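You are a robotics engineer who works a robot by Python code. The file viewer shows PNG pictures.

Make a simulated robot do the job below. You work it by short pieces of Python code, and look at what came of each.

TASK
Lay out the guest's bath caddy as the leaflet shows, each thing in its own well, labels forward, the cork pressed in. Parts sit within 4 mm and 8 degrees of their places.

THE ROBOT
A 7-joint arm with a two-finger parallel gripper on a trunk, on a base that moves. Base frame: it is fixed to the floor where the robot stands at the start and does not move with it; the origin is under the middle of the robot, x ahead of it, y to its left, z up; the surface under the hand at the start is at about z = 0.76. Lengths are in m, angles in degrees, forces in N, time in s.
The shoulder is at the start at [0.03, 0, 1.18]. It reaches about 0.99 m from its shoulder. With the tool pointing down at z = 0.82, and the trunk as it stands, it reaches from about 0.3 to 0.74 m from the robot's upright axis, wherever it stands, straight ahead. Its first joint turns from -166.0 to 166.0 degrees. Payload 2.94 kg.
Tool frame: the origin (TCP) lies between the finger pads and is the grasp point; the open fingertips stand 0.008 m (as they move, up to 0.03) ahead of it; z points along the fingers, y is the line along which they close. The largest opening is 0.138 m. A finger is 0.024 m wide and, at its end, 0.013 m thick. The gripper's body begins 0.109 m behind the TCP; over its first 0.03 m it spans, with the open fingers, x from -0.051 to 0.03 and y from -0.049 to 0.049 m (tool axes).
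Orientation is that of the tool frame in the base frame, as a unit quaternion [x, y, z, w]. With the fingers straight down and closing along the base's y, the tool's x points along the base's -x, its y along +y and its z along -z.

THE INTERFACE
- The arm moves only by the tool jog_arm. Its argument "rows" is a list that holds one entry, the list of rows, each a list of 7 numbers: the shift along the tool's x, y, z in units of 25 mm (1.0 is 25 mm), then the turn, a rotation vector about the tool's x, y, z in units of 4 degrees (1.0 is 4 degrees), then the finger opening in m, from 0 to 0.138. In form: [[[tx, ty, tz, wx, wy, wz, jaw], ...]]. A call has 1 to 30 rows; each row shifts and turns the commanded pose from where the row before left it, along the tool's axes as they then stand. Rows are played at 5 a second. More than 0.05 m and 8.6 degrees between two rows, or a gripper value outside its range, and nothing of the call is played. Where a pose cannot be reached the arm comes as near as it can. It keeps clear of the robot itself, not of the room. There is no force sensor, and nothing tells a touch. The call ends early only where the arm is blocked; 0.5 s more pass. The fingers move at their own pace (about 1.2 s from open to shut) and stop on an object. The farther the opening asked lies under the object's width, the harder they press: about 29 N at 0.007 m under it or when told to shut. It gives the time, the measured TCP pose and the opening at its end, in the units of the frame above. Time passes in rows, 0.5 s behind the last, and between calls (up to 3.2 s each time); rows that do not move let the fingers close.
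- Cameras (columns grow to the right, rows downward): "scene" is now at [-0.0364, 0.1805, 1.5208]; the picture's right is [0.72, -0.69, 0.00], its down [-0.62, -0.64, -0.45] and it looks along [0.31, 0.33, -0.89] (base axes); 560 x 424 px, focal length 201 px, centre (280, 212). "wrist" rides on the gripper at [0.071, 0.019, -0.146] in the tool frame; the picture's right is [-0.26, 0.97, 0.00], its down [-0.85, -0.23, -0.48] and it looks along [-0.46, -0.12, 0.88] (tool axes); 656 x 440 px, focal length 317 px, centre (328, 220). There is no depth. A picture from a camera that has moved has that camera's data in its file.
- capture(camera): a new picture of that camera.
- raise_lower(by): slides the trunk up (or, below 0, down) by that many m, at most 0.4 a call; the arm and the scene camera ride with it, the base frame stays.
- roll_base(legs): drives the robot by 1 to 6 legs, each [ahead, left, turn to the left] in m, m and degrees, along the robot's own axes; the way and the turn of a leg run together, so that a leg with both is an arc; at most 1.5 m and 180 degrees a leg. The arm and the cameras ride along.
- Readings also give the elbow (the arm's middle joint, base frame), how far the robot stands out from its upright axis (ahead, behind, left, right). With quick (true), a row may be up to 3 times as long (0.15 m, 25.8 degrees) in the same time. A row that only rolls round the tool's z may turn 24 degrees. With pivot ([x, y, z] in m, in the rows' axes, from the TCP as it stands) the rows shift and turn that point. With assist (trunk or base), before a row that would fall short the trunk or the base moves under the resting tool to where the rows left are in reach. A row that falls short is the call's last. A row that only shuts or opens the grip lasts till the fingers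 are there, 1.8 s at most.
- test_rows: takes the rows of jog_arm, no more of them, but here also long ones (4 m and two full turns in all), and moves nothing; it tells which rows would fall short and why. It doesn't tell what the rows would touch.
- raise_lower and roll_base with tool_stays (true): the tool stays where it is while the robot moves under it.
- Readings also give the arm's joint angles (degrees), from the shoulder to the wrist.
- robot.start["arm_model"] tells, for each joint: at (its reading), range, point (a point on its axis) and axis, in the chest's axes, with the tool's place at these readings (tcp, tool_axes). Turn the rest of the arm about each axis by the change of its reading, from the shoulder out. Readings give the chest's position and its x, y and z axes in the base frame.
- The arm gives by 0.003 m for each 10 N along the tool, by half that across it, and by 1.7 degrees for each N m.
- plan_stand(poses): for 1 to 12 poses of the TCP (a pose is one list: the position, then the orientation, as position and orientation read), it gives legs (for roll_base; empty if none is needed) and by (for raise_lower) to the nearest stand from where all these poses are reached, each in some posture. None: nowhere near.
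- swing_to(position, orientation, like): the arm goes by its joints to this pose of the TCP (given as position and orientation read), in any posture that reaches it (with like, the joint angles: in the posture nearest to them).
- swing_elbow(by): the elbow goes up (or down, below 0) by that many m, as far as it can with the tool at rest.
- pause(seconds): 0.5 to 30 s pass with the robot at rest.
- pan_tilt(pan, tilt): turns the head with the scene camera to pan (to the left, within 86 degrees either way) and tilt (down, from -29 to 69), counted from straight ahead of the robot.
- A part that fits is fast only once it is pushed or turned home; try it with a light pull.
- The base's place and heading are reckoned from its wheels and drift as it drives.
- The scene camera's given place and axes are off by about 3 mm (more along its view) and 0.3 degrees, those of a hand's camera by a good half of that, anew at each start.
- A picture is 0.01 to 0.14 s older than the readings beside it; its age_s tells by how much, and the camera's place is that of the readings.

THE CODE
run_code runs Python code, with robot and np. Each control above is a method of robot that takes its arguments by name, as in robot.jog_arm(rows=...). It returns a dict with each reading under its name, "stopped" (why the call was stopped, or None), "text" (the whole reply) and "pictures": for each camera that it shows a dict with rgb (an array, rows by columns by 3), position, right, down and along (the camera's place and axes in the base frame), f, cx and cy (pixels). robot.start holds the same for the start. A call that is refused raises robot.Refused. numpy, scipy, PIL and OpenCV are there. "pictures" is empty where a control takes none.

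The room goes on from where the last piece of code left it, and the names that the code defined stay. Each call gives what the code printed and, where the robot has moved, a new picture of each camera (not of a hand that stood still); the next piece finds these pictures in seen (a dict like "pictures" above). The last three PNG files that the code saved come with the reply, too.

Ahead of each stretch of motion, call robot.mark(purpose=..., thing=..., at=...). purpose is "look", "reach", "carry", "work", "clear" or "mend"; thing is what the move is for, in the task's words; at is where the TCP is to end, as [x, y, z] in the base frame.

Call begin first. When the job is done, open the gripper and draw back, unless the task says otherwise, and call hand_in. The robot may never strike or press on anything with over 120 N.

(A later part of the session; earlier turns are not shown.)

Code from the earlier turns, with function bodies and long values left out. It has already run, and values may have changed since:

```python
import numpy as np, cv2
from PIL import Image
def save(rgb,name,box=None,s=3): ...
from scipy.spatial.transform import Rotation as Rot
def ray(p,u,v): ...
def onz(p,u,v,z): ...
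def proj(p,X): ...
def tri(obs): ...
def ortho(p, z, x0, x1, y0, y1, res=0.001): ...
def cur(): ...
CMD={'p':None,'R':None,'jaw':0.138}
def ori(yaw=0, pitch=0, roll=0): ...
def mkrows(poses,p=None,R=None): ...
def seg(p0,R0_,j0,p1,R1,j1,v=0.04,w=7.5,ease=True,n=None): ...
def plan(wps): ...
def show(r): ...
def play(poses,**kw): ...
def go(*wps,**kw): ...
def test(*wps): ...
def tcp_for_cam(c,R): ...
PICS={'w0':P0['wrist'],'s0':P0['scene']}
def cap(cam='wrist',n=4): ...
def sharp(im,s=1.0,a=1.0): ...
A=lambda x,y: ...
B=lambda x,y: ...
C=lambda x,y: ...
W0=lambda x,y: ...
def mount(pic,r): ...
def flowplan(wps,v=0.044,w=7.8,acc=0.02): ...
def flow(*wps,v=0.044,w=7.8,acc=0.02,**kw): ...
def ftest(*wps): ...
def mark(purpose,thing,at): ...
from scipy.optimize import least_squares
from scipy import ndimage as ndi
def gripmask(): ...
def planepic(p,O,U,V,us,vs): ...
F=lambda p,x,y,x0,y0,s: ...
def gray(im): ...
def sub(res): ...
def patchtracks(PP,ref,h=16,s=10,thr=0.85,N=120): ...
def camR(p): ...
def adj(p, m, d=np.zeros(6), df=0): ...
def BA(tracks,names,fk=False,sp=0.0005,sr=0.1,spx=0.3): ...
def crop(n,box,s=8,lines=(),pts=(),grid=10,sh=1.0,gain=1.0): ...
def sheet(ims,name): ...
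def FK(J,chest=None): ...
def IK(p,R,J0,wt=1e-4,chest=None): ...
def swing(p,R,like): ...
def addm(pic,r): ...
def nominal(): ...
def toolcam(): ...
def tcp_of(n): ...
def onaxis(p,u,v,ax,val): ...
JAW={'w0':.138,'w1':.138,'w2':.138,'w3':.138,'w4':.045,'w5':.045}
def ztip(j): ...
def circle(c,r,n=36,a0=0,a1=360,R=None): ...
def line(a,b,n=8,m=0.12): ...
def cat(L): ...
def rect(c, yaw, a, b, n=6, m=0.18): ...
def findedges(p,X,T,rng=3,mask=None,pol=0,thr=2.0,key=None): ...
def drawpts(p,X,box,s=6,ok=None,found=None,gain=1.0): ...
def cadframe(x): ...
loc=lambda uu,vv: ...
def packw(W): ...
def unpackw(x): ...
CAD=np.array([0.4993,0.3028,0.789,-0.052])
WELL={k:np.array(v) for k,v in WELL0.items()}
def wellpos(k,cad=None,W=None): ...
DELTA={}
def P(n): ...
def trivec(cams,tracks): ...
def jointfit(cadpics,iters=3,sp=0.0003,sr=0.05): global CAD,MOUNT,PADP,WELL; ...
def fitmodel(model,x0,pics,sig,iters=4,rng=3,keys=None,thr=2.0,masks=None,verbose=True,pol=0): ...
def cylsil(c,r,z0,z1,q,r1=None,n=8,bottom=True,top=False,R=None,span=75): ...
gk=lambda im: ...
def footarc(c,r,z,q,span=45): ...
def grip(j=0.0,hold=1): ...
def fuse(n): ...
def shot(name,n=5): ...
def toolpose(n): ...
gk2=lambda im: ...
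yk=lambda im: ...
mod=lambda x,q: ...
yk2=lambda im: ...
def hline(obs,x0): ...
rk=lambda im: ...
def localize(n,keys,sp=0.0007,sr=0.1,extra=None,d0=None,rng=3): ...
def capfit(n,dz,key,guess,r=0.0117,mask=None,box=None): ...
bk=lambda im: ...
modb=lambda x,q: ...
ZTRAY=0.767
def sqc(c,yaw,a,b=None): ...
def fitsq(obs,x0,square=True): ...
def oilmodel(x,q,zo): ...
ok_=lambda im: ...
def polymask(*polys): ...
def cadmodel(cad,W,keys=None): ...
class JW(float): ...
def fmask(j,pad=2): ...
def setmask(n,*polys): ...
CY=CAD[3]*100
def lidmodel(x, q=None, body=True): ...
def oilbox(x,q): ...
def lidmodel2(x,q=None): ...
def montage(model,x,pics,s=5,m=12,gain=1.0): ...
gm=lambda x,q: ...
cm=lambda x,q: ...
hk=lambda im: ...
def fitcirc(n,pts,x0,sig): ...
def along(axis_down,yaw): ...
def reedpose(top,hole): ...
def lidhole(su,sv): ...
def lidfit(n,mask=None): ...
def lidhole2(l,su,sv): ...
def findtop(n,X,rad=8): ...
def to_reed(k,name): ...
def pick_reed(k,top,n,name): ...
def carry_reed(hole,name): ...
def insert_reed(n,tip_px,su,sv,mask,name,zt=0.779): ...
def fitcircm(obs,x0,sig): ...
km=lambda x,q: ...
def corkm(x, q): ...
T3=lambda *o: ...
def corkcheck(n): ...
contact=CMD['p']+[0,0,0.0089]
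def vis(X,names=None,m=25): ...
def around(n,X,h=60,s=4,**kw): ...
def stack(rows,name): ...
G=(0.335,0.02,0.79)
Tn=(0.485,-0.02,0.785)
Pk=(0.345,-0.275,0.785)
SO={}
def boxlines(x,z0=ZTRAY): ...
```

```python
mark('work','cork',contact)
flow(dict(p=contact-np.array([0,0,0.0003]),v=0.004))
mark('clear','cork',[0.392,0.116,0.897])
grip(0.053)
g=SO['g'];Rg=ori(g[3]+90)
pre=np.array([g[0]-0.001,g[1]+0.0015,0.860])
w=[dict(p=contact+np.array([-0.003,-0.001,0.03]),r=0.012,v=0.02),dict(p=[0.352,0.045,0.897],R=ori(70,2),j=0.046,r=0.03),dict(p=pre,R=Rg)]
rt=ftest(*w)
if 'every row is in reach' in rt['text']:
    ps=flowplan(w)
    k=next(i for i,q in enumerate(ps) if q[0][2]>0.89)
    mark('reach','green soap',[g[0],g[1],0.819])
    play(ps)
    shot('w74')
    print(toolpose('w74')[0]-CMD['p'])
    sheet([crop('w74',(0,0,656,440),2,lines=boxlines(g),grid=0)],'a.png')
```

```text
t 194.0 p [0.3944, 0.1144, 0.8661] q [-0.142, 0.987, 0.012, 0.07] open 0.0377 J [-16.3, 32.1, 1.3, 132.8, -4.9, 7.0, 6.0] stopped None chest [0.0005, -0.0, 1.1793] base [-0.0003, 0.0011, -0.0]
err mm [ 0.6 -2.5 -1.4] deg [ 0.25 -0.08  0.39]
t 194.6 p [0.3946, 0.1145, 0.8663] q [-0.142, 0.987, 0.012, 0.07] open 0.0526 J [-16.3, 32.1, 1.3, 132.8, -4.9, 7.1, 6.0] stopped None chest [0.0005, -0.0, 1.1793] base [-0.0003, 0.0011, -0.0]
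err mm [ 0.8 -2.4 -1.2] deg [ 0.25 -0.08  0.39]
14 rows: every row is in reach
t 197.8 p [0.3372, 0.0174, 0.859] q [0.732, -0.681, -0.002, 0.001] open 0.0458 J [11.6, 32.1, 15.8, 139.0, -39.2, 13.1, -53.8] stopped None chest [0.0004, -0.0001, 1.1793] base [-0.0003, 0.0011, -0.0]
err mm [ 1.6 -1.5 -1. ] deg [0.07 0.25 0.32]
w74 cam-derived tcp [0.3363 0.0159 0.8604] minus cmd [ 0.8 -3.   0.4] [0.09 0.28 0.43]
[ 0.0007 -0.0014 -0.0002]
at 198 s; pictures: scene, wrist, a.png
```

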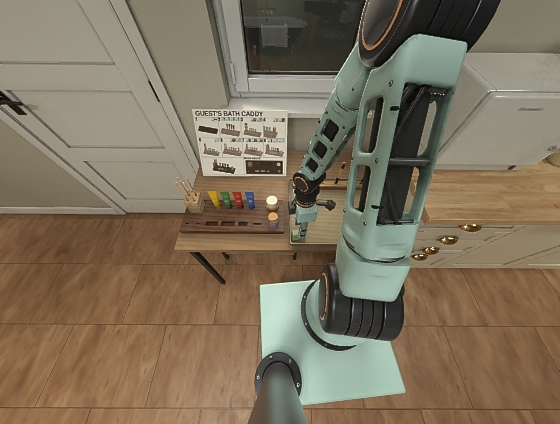

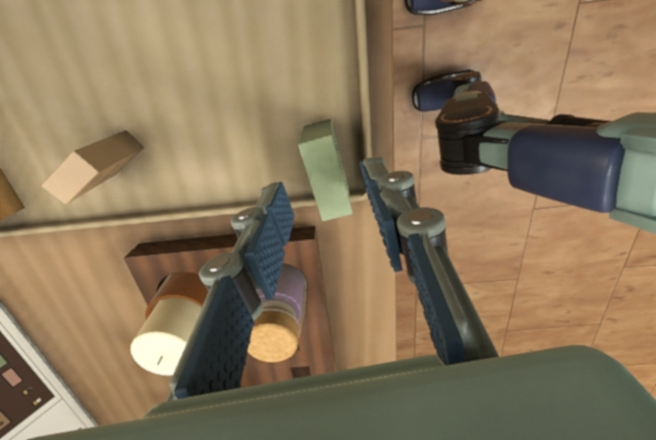

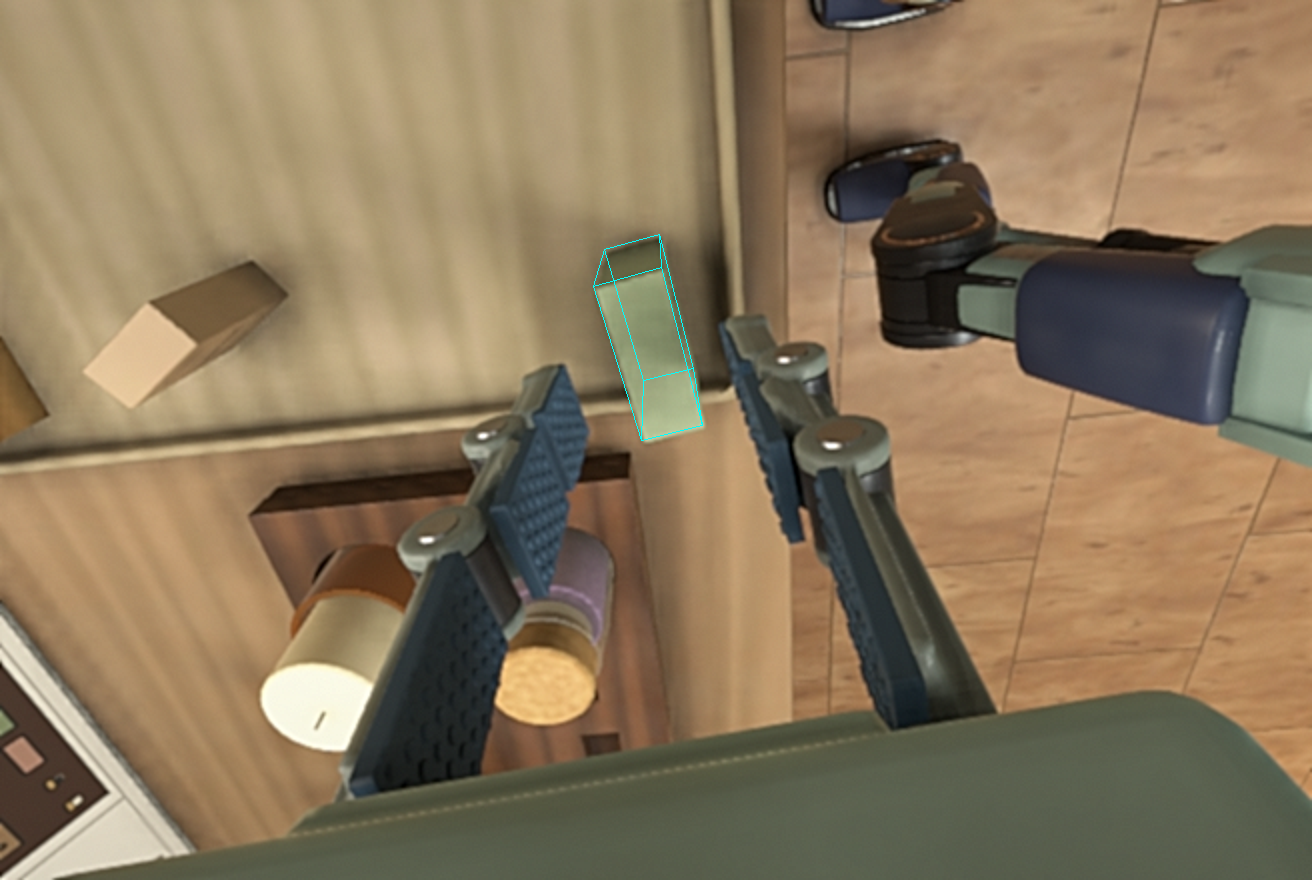

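```python
off=toolpose('w74')[0]-CMD['p']
tgt=np.array([g[0],g[1],0.8195])-off
flow(dict(p=tgt,v=0.022))
r=grip(0.0)
shot('w75')
def boxmodel(a,b,h,z0=None):
    def m(x,q):
        T=sqc(x[:3],x[3],a,b);return rect(x[:3],x[3],a,b,8,0.1)
    return m
sheet([crop('w75',(230,80,450,300),4,lines=boxlines(g),grid=20),crop('w75',(230,80,450,300),4,grid=20)],'a.png')
print(toolpose('w75')[0])
```

```text
t 198.9 p [0.3369, 0.0177, 0.8205] q [0.732, -0.681, -0.002, 0.001] open 0.0458 J [3.1, 38.9, 6.3, 137.4, -42.9, 5.7, -49.5] stopped None chest [0.0004, -0.0, 1.1793] base [-0.0003, 0.0011, -0.0]
err mm [ 1.1 -1.1  0.8] deg [0.07 0.25 0.32]
t 199.6 p [0.3369, 0.0177, 0.8205] q [0.732, -0.681, -0.002, 0.001] open 0.0213 J [3.0, 38.9, 6.3, 137.4, -42.9, 5.6, -49.5] stopped None chest [0.0005, -0.0, 1.1793] base [-0.0003, 0.0011, -0.0]
err mm [ 1.1 -1.1  0.8] deg [0.07 0.25 0.32]
w75 cam-derived tcp [0.3371 0.0162 0.8198] minus cmd [ 1.2 -2.6  0.2] [0.09 0.27 0.33]
[0.3365 0.0177 0.82  ]
at 200 s; pictures: scene, wrist, a.png
```

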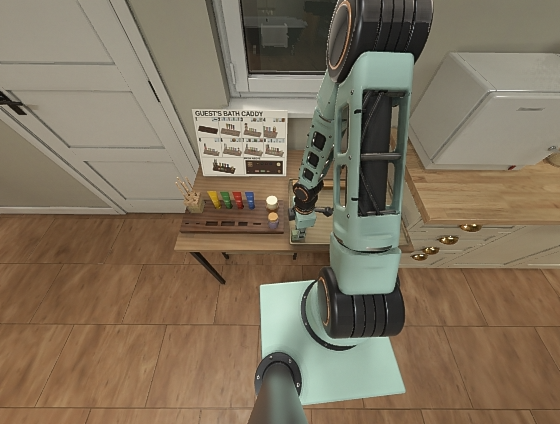

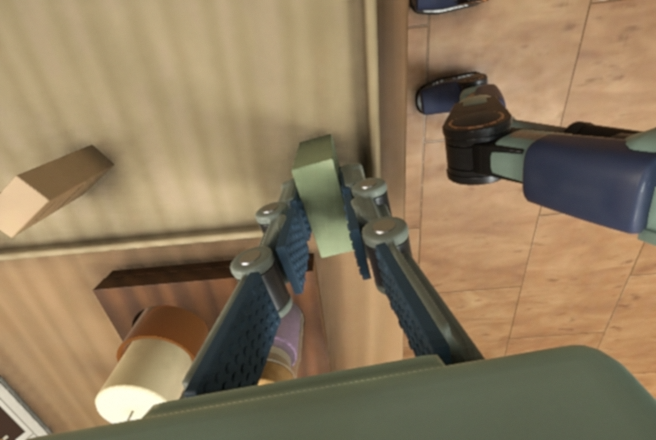

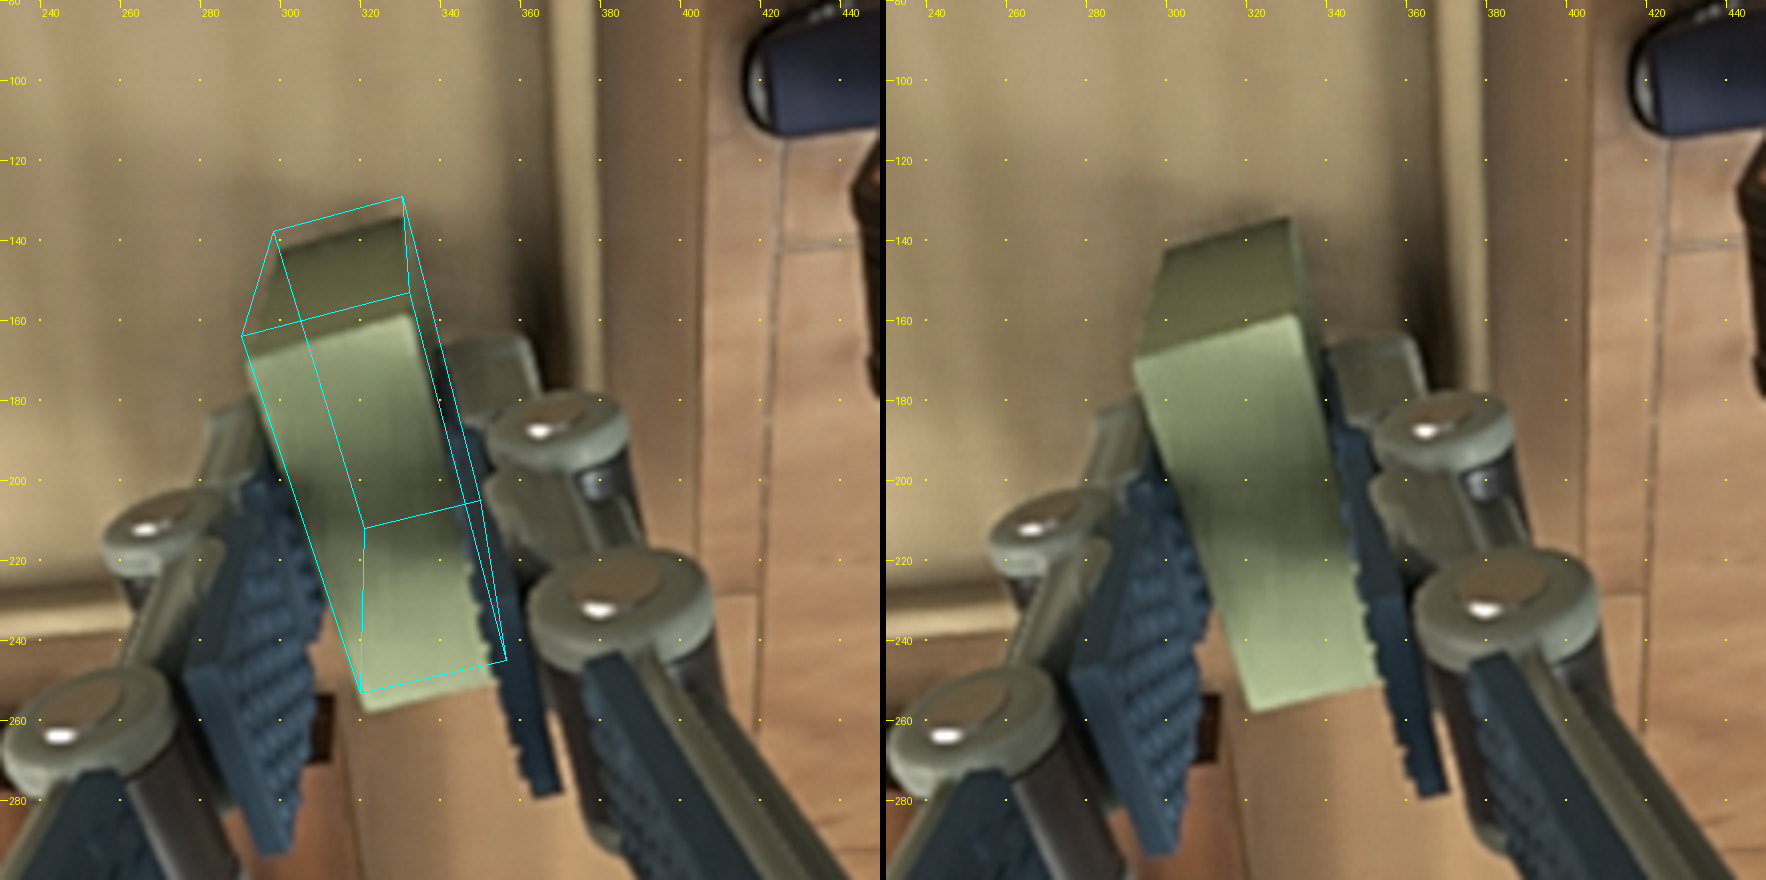

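```python
def inhand(n,dims,h,top,bot,x0=None):
    """fit box pose in tool frame: box long side along tool x, thickness along tool y. returns centre of top (tool), tilt about y, yaw about z"""
    tc=toolcam();a,b=dims
    def corners(x):
        Rb=Rot.from_rotvec([x[3],x[4],x[5]])
        T=np.array([[sx*a/2,sy*b/2,0] for sx,sy in((-1,-1),(1,-1),(1,1),(-1,1))]);B=T+[0,0,h]
        return Rb.apply(T)+x[:3],Rb.apply(B)+x[:3]
    x0=np.zeros(6) if x0 is None else np.array(x0,float)
    sig=np.array([0.01,0.0005,0.001,np.radians(0.3),np.radians(1),np.radians(0.3)])
    def res(x):
        T,B=corners(x);o=[]
        for pts,Q in((top,T),(bot,B)):
            uv=proj(tc,Q)
            for p in pts:
                d=uv-p;o.append(d[np.argmin((d**2).sum(1))]/0.5)
        return np.r_[np.ravel(o),(x-x0)/sig]
    s=least_squares(res,x0,x_scale=sig);x=s.x
    T,B=corners(x)
    print('top',np.round(x[:3]*1e3,2),'rot',np.round(np.degrees(x[3:]),2),'bottom',np.round(B.mean(0)*1e3,2),'res',np.round(s.fun[:-6]*0.5,1))
    return x,T,B
xg,Tg,Bg=inhand('w75',(0.0538,0.0209),0.051,[(291.5,170.5),(332.3,158.5),(321.7,258)],[(299.5,142.5),(331,134)],[-0.003,0,0.0014,0,0,0])
stack([[around(n,Tn,70,5,grid=0,lines=boxlines(SO['t'])) for n in ('w74','w75')],[crop(n,(60,230,330,360),3,grid=0,lines=[sqc(np.array([*(cadframe(CAD)[0]+cadframe(CAD)[1]*WELL['outline'][0]+cadframe(CAD)[2]*WELL['outline'][1])]),CY,WELL['outline'][2],WELL['outline'][3])[[0,1,2,3,0]]]) for n in ('w74','w75')]],'a.png')
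```

```text
top [-2.6  -0.26  1.15] rot [ 0.06  0.2  -0.22] bottom [-2.42 -0.31 52.15] res [-0.3 -0.4  0.4  0.5 -0.1 -0.2 -0.3  0.3  0.3 -0.1]
at 200 s; pictures: a.png
```

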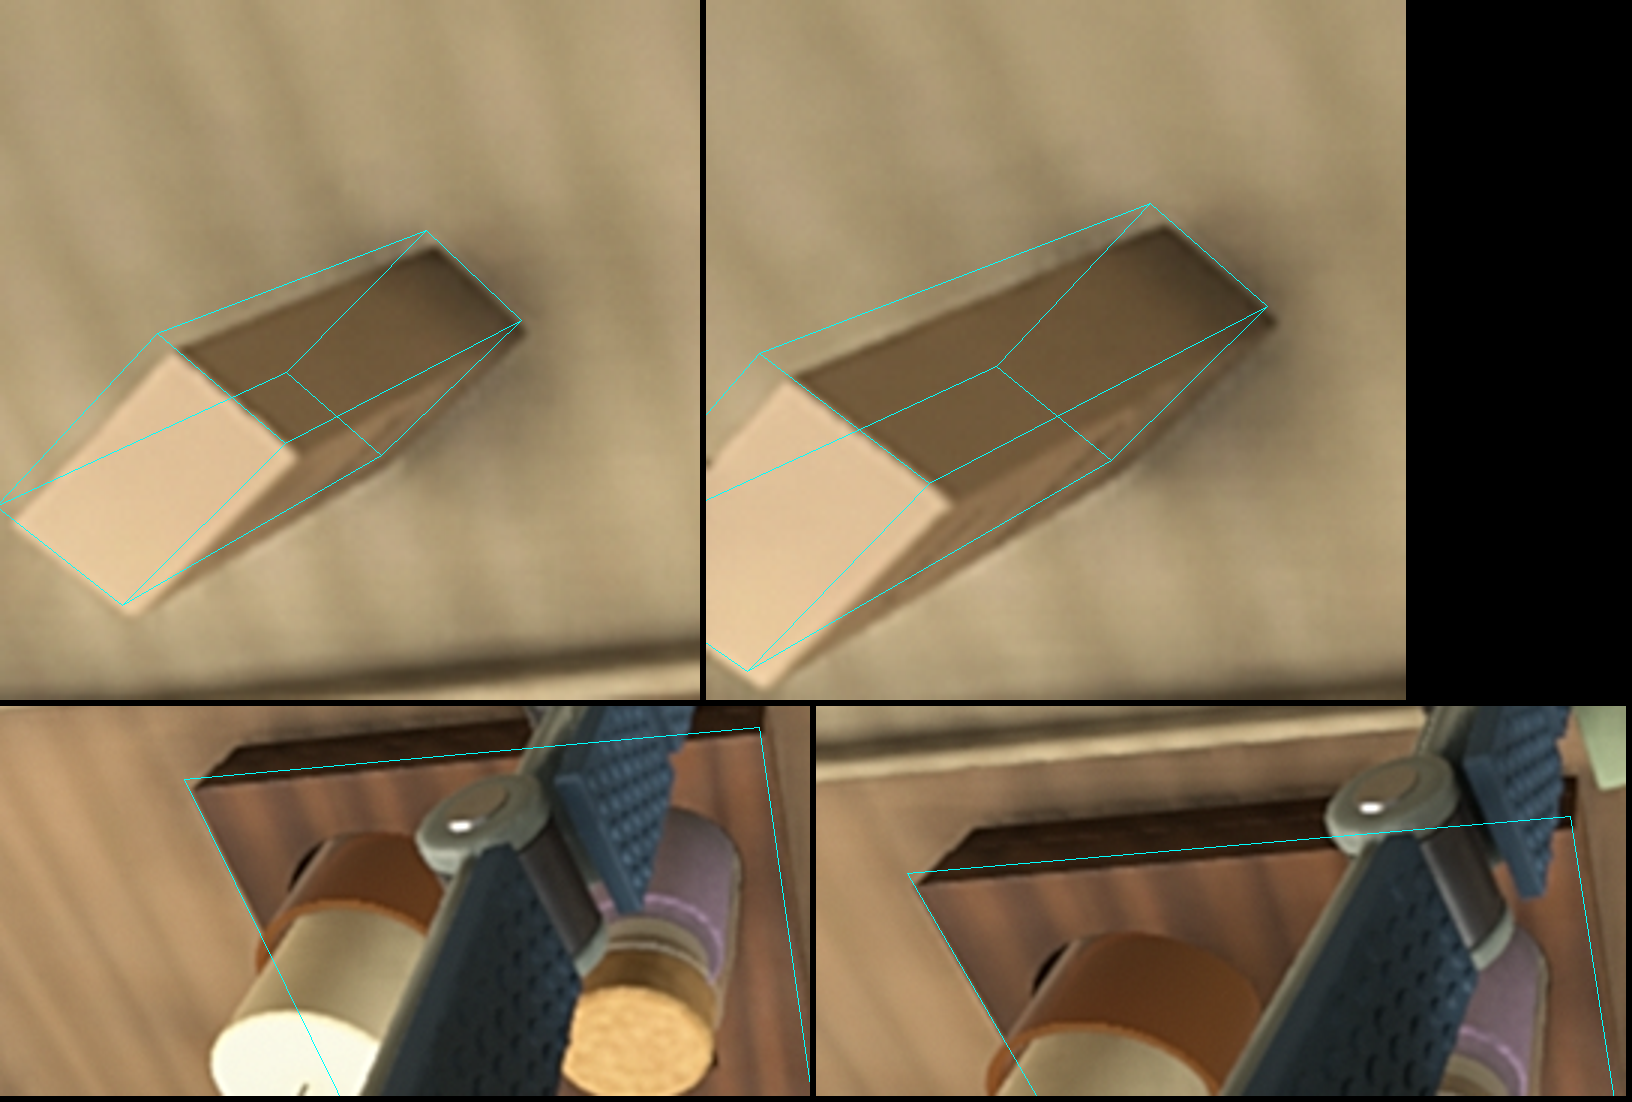

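```python
R85=ori(CY+90)
def hoverpose(key,Bc,R,dz,off):
    w=wellpos(key).copy();w[2]=CAD[2]+dz
    return w-R.apply(Bc)-off
OFF=np.array([0.0015,-0.0035,0.0])
hv=hoverpose('gsoap',Bg.mean(0),R85,0.008,OFF);print(hv)
mark('carry','green soap',hv-[0,0,0.0217])
p0=CMD['p'].copy()
w=[dict(p=p0+[0.001,0,0.045],r=0.025,v=0.03),dict(p=[0.352,0.075,0.922],r=0.05),dict(p=[0.400,0.235,0.922],R=R85,r=0.06),dict(p=hv+[0,0,0.03],r=0.02),dict(p=hv,v=0.02)]
ps=flowplan(w)
for q in ps: print(np.round(q[0],3))
rt=ftest(*w)
if 'every row is in reach' in rt['text']:
    play(ps);shot('w76')
    sheet([crop('w76',(0,0,656,440),2,grid=20)],'a.png')
```

```text
[0.4135 0.308  0.8468]
[0.336 0.019 0.831]
[0.337 0.021 0.858]
[0.342 0.039 0.885]
[0.351 0.07  0.91 ]
[0.362 0.108 0.921]
[0.374 0.147 0.922]
[0.386 0.187 0.922]
[0.397 0.226 0.917]
[0.405 0.264 0.904]
[0.41  0.291 0.887]
[0.413 0.306 0.872]
[0.414 0.308 0.855]
[0.414 0.308 0.847]
13 rows: every row is in reach
t 202.6 p [0.4147, 0.3067, 0.8467] q [-0.675, 0.738, 0.001, 0.001] open 0.0213 J [-21.7, 48.7, 21.8, 103.0, -29.8, 33.9, -23.0] stopped None chest [0.0005, 0.0001, 1.1793] base [-0.0003, 0.0011, -0.0]
err mm [ 1.2 -1.3 -0.1] deg [ 0.16 -0.01  0.14]
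w76 cam-derived tcp [0.414  0.307  0.8472] minus cmd [ 0.5 -1.   0.4] [ 0.07 -0.08 -0.04]
at 203 s; pictures: scene, wrist, a.png
```

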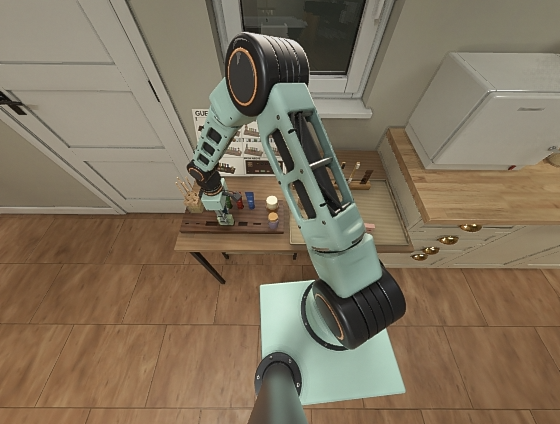

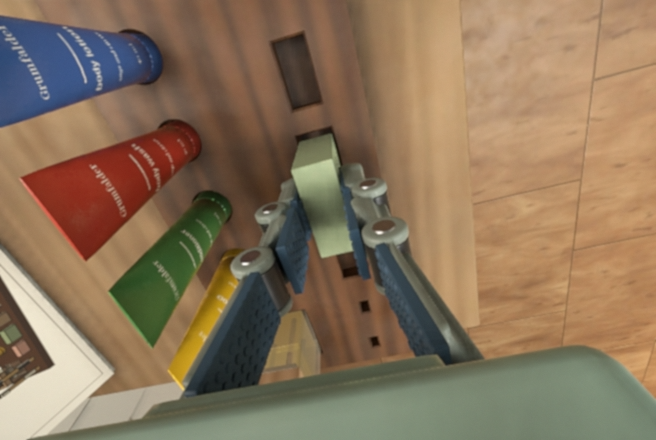

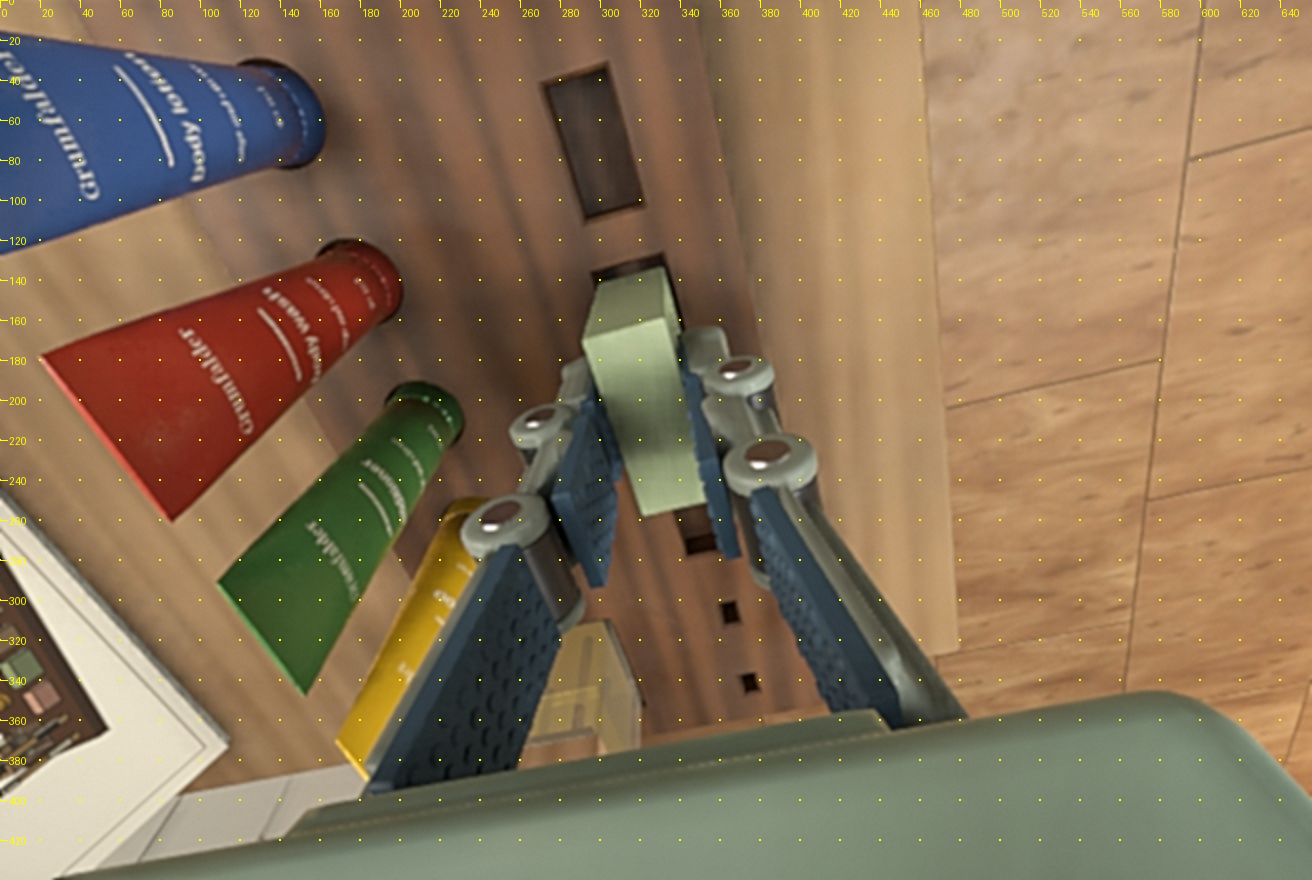

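```python
def hull_mask(Q,grow=3):
    uv=proj(toolcam(),Q).astype(np.float32);h=cv2.convexHull(uv)[:,0]
    m=np.zeros((440,656),np.uint8);cv2.fillPoly(m,[np.round(h).astype(np.int32)],1)
    return ndi.binary_dilation(m>0,iterations=grow)
def welllines(keys):
    return [sqc(wellpos(k),CY,WELL[k][2],WELL[k][3])[[0,1,2,3,0]] for k in keys]
KS=['tan','gsoap','pink','black','white','comb']
a=crop('w76',(250,20,400,360),3.5,lines=welllines(KS),grid=0)
localize('w76',['tan','gsoap','pink','black','white'],sp=0.003,sr=0.15,extra=hull_mask(np.vstack([Tg,Bg])),rng=4)
p,R=toolpose('w76');Bw=R.apply(Bg)+p
print('bottom centre - well',np.round((Bw.mean(0)-wellpos('gsoap'))*1e3,2),'rot err',(R*R85.inv()).as_rotvec(degrees=True))
sheet([a,crop('w76',(250,20,400,360),3.5,lines=welllines(KS)+[(Bw[[0,1,2,3,0]],(255,0,255))],grid=0),crop('w76',(270,90,360,200),9,lines=welllines(KS)+[(Bw[[0,1,2,3,0]],(255,0,255))],grid=0)],'a.png')
```

```text
w76 delta [ 1.64 -0.91 -2.29] [ 0.06 -0.02  0.01] n 30 med px 0.16
bottom centre - well [0.75 2.2  5.91] rot err [ 0.1653 -0.0709  0.0402]
at 203 s; pictures: a.png
```

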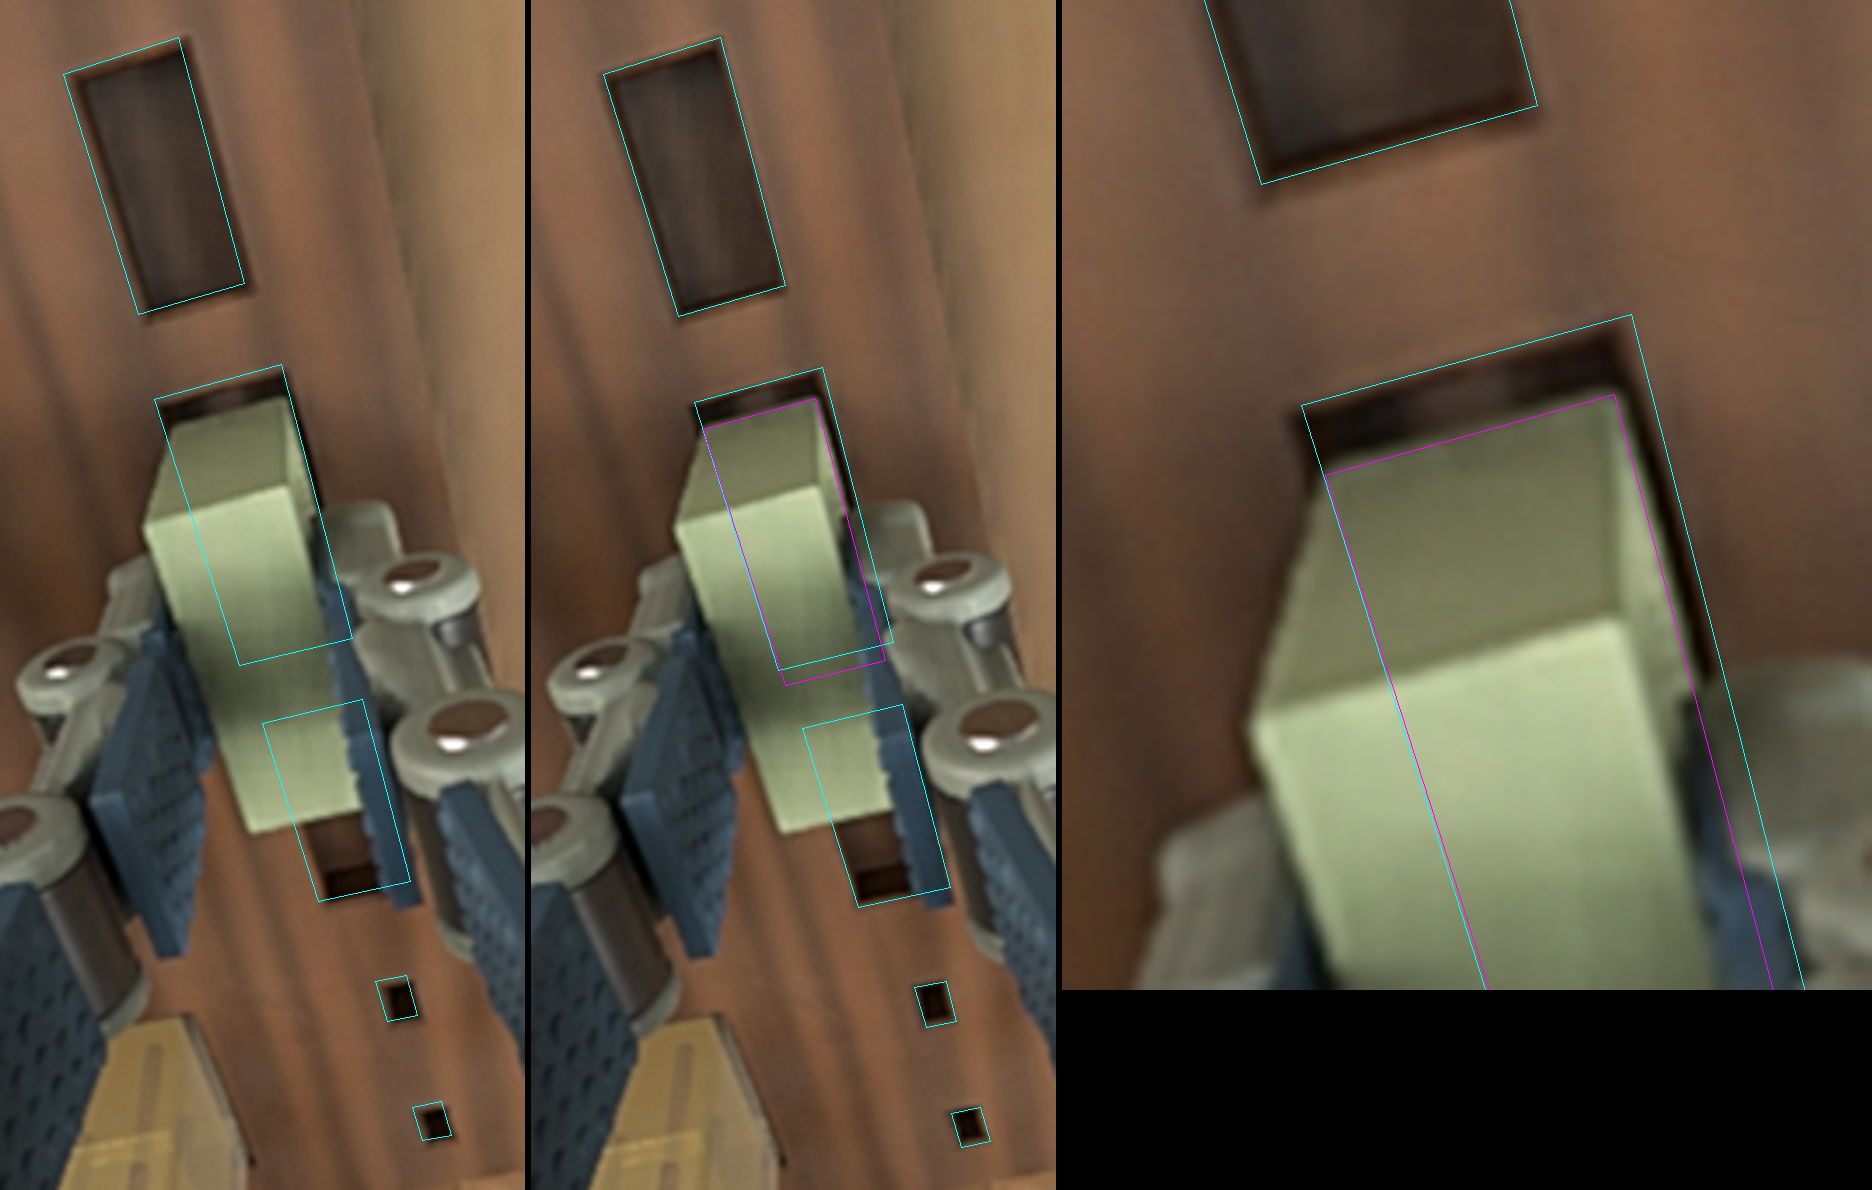

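```python
p0=CMD['p'].copy();c=np.array([-0.0007,-0.0019,0])
flow(dict(p=p0+c+[0,0,-0.002],r=0.001,v=0.004),dict(p=p0+c+[0,0,-0.0215],v=0.007))
shot('w77')
localize('w77',['tan','pink','black','white'],sp=0.003,sr=0.15,extra=hull_mask(np.vstack([Tg,Bg])),rng=4,d0=DELTA['w76'])
p,R=toolpose('w77');Bw=R.apply(Bg)+p;Tw=R.apply(Tg)+p
print('bottom centre - well',np.round((Bw.mean(0)-wellpos('gsoap'))*1e3,2))
sheet([crop('w77',(250,20,400,360),3.5,lines=welllines(KS)+[(Tw[[0,1,2,3,0]],(255,0,255))],grid=0),crop('w77',(270,90,360,200),9,grid=0)],'a.png')
```

```text
t 203.7 p [0.4138, 0.3058, 0.8271] q [-0.674, 0.738, -0.001, 0.001] open 0.0213 J [-22.8, 51.0, 20.2, 102.8, -30.9, 31.5, -22.0] stopped None chest [0.0004, -0.0001, 1.1794] base [-0.0003, 0.0011, -0.0]
err mm [ 1.  -0.3  1.8] deg [-0.01 -0.16  0.05]
w77 cam-derived tcp [0.4133 0.3032 0.8269] minus cmd [ 0.5 -2.9  1.6] [ 0.04 -0.23  0.05]
w77 delta [ 1.46 -0.66 -1.23] [ 0.09 -0.02 -0.09] n 25 med px 0.11
bottom centre - well [  0.04   0.24 -13.59]
at 204 s; pictures: scene, wrist, a.png
```

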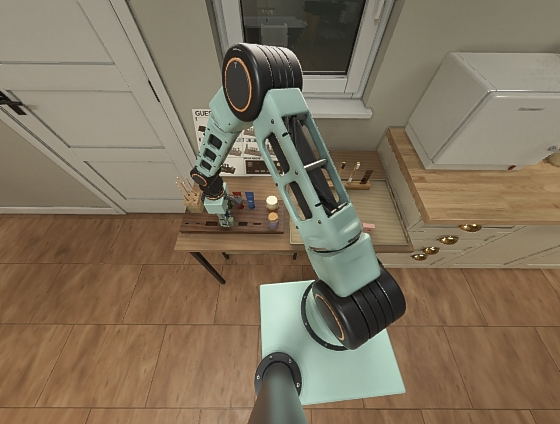

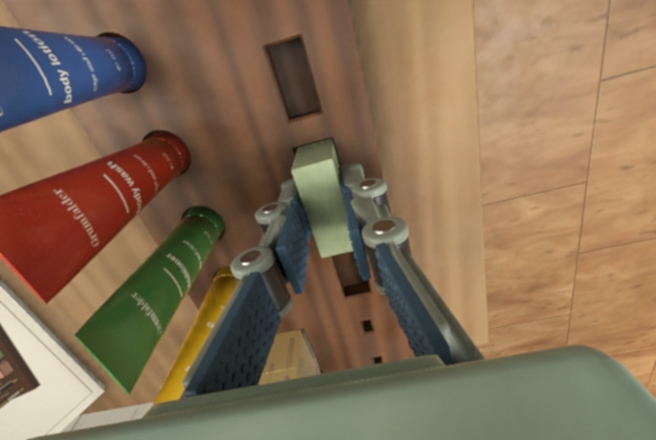

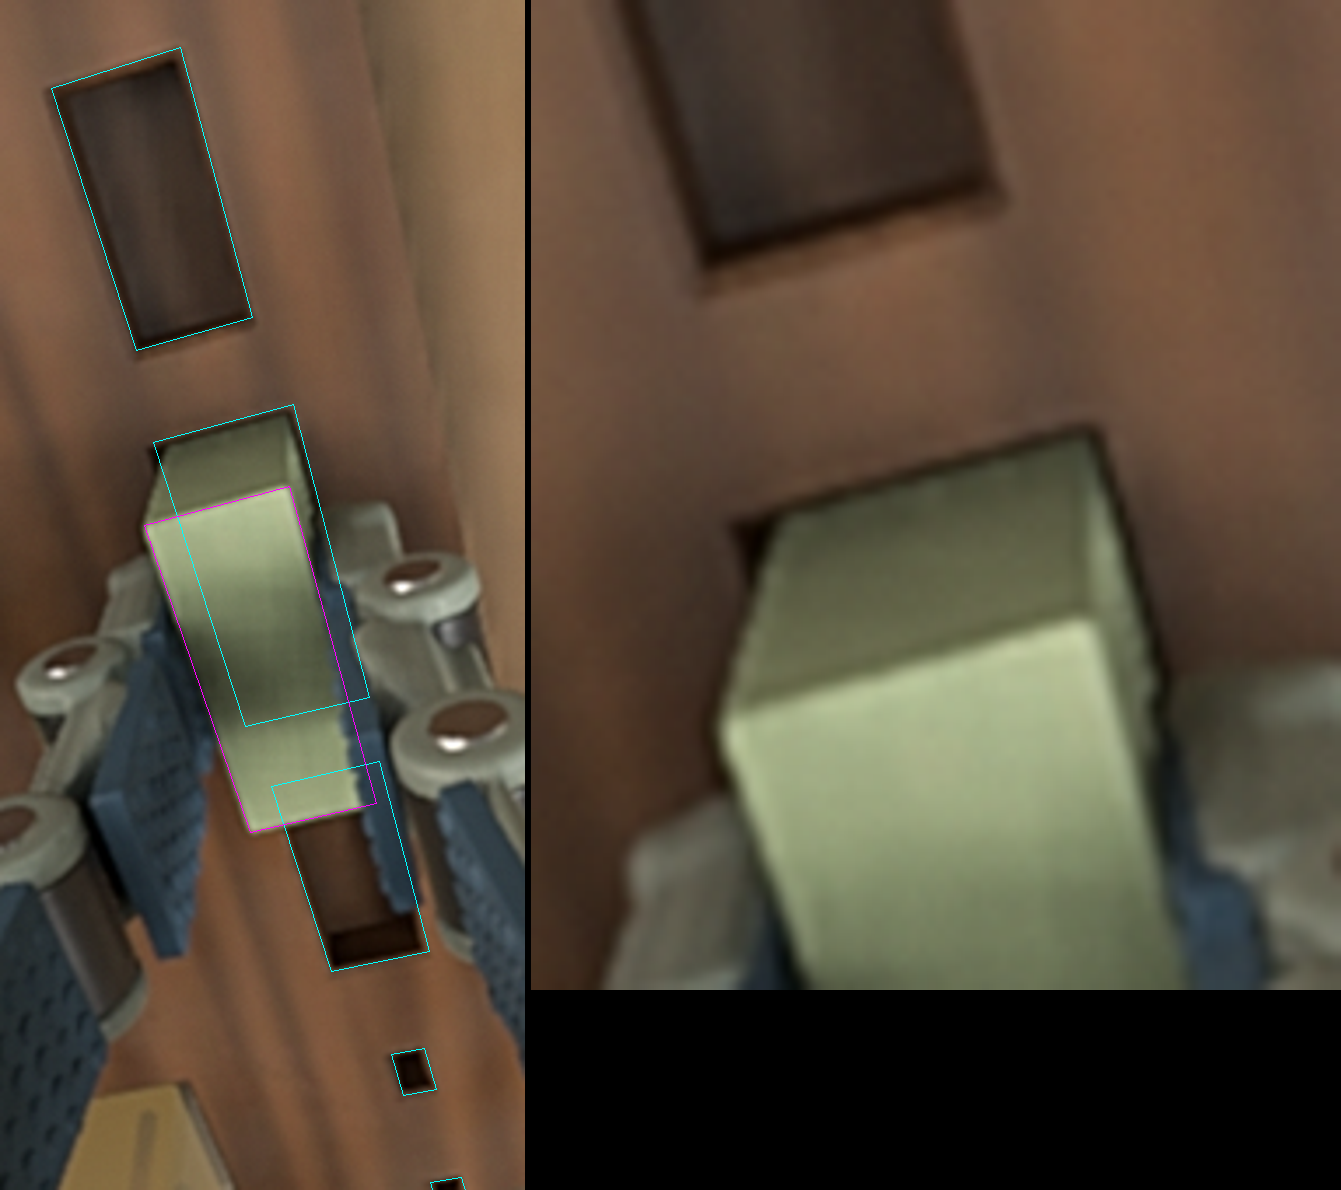

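```python
p0=CMD['p'].copy()
mark('clear','green soap',p0+[0,0,0.06])
grip(0.043)
k=SO['p'];Rk=ori(k[3]+90)
pre=np.array([k[0]-0.001,k[1]+0.002,0.856])
w=[dict(p=p0+[0,0,0.05],r=0.015,v=0.03),dict(p=[0.405,0.22,0.905],r=0.05),dict(p=[0.385,0.0,0.905],r=0.08),dict(p=pre+[0.005,0.04,0.035],R=Rk,r=0.03),dict(p=pre)]
rt=ftest(*w)
if 'every row is in reach' in rt['text']:
    mark('reach','pink soap',[k[0],k[1],0.817])
    flow(*w);shot('w78')
    sheet([crop('w78',(200,60,460,320),4,lines=boxlines(k),grid=20)],'a.png')
```

```text
t 204.5 p [0.4142, 0.3045, 0.8256] q [-0.674, 0.738, -0.001, 0.001] open 0.0427 J [-22.9, 51.1, 20.1, 102.9, -30.9, 31.3, -21.9] stopped None chest [0.0005, -0.0, 1.1792] base [-0.0003, 0.0011, -0.0]
err mm [ 1.4 -1.6  0.3] deg [-0.01 -0.16  0.05]
18 rows: every row is in reach
t 208.6 p [0.3464, -0.2695, 0.8538] q [-0.637, 0.771, 0.0, 0.001] open 0.0427 J [57.6, 40.9, 20.2, 119.0, -32.0, 25.3, -91.8] stopped None chest [0.0005, 0.0001, 1.1793] base [-0.0003, 0.0011, -0.0]
err mm [ 1.8 -1.2 -2.2] deg [ 0.07 -0.09  0.04]
w78 cam-derived tcp [ 0.3458 -0.2696  0.8537] minus cmd [ 1.2 -1.3 -2.3] [-0.11  0.03  0.17]
at 209 s; pictures: scene, wrist, a.png
```

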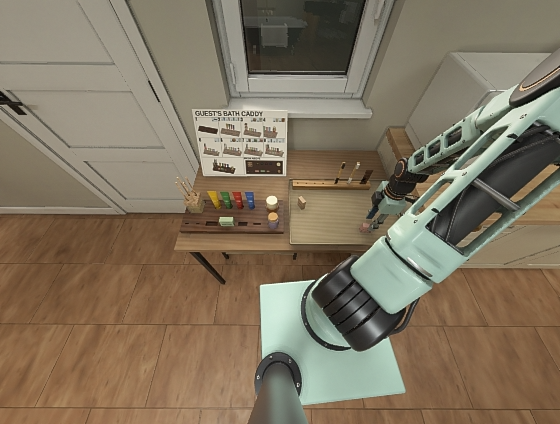

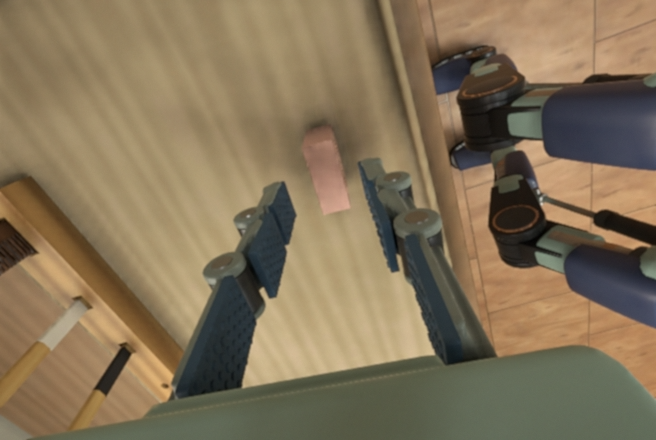

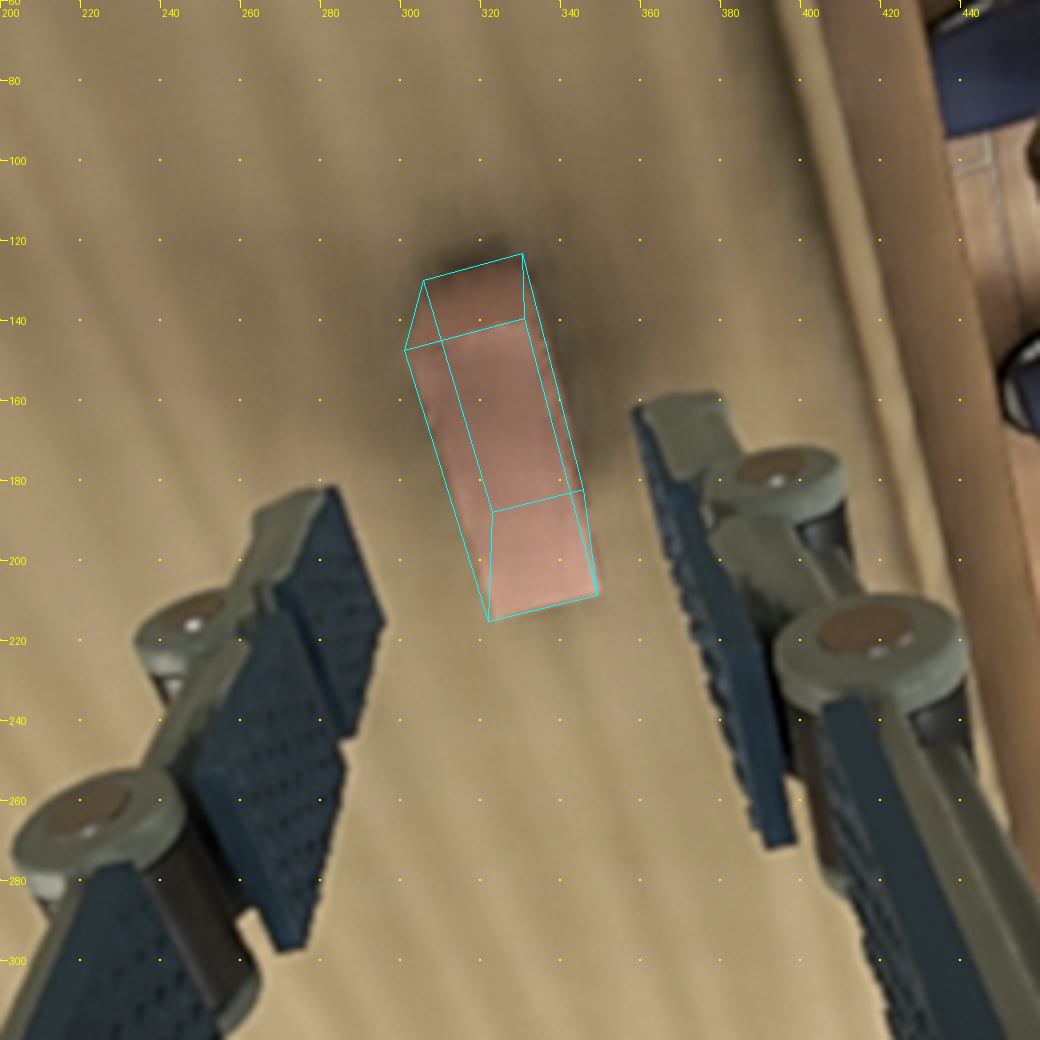

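```python
s=cap('scene',8);PICS['s6']=s
off=toolpose('w78')[0]-CMD['p'];off[2]=-0.001
tgt=np.array([k[0],k[1],0.8175])-off
flow(dict(p=tgt,v=0.022))
r=grip(0.0)
shot('w79')
sheet([crop('w79',(250,90,410,290),5,lines=boxlines(k),grid=20),crop(s,(345,205,395,245),14,grid=0)],'a.png')
sheet([crop(s,(175,165,315,245),12,grid=0)],'b.png')
print(toolpose('w79')[0])
```

```text
t 209.5 p [0.3458, -0.2703, 0.817] q [-0.637, 0.771, 0.0, 0.001] open 0.0427 J [54.6, 45.9, 16.3, 117.8, -34.6, 20.9, -89.5] stopped None chest [0.0005, 0.0001, 1.1793] base [-0.0003, 0.0011, -0.0]
err mm [ 1.8 -1.3 -1.5] deg [ 0.07 -0.09  0.04]
t 210.5 p [0.3457, -0.2703, 0.8171] q [-0.637, 0.771, -0.001, 0.0] open 0.0194 J [54.5, 45.9, 16.3, 117.8, -34.6, 20.9, -89.5] stopped None chest [0.0005, -0.0, 1.1793] base [-0.0003, 0.0011, -0.0]
err mm [ 1.7 -1.3 -1.4] deg [-0.09 -0.07  0.04]
w79 cam-derived tcp [ 0.3455 -0.2707  0.817 ] minus cmd [ 1.5 -1.8 -1.5] [-0.08 -0.07  0.15]
[ 0.345  -0.2699  0.8176]
at 211 s; pictures: scene, wrist, a.png, b.png
```

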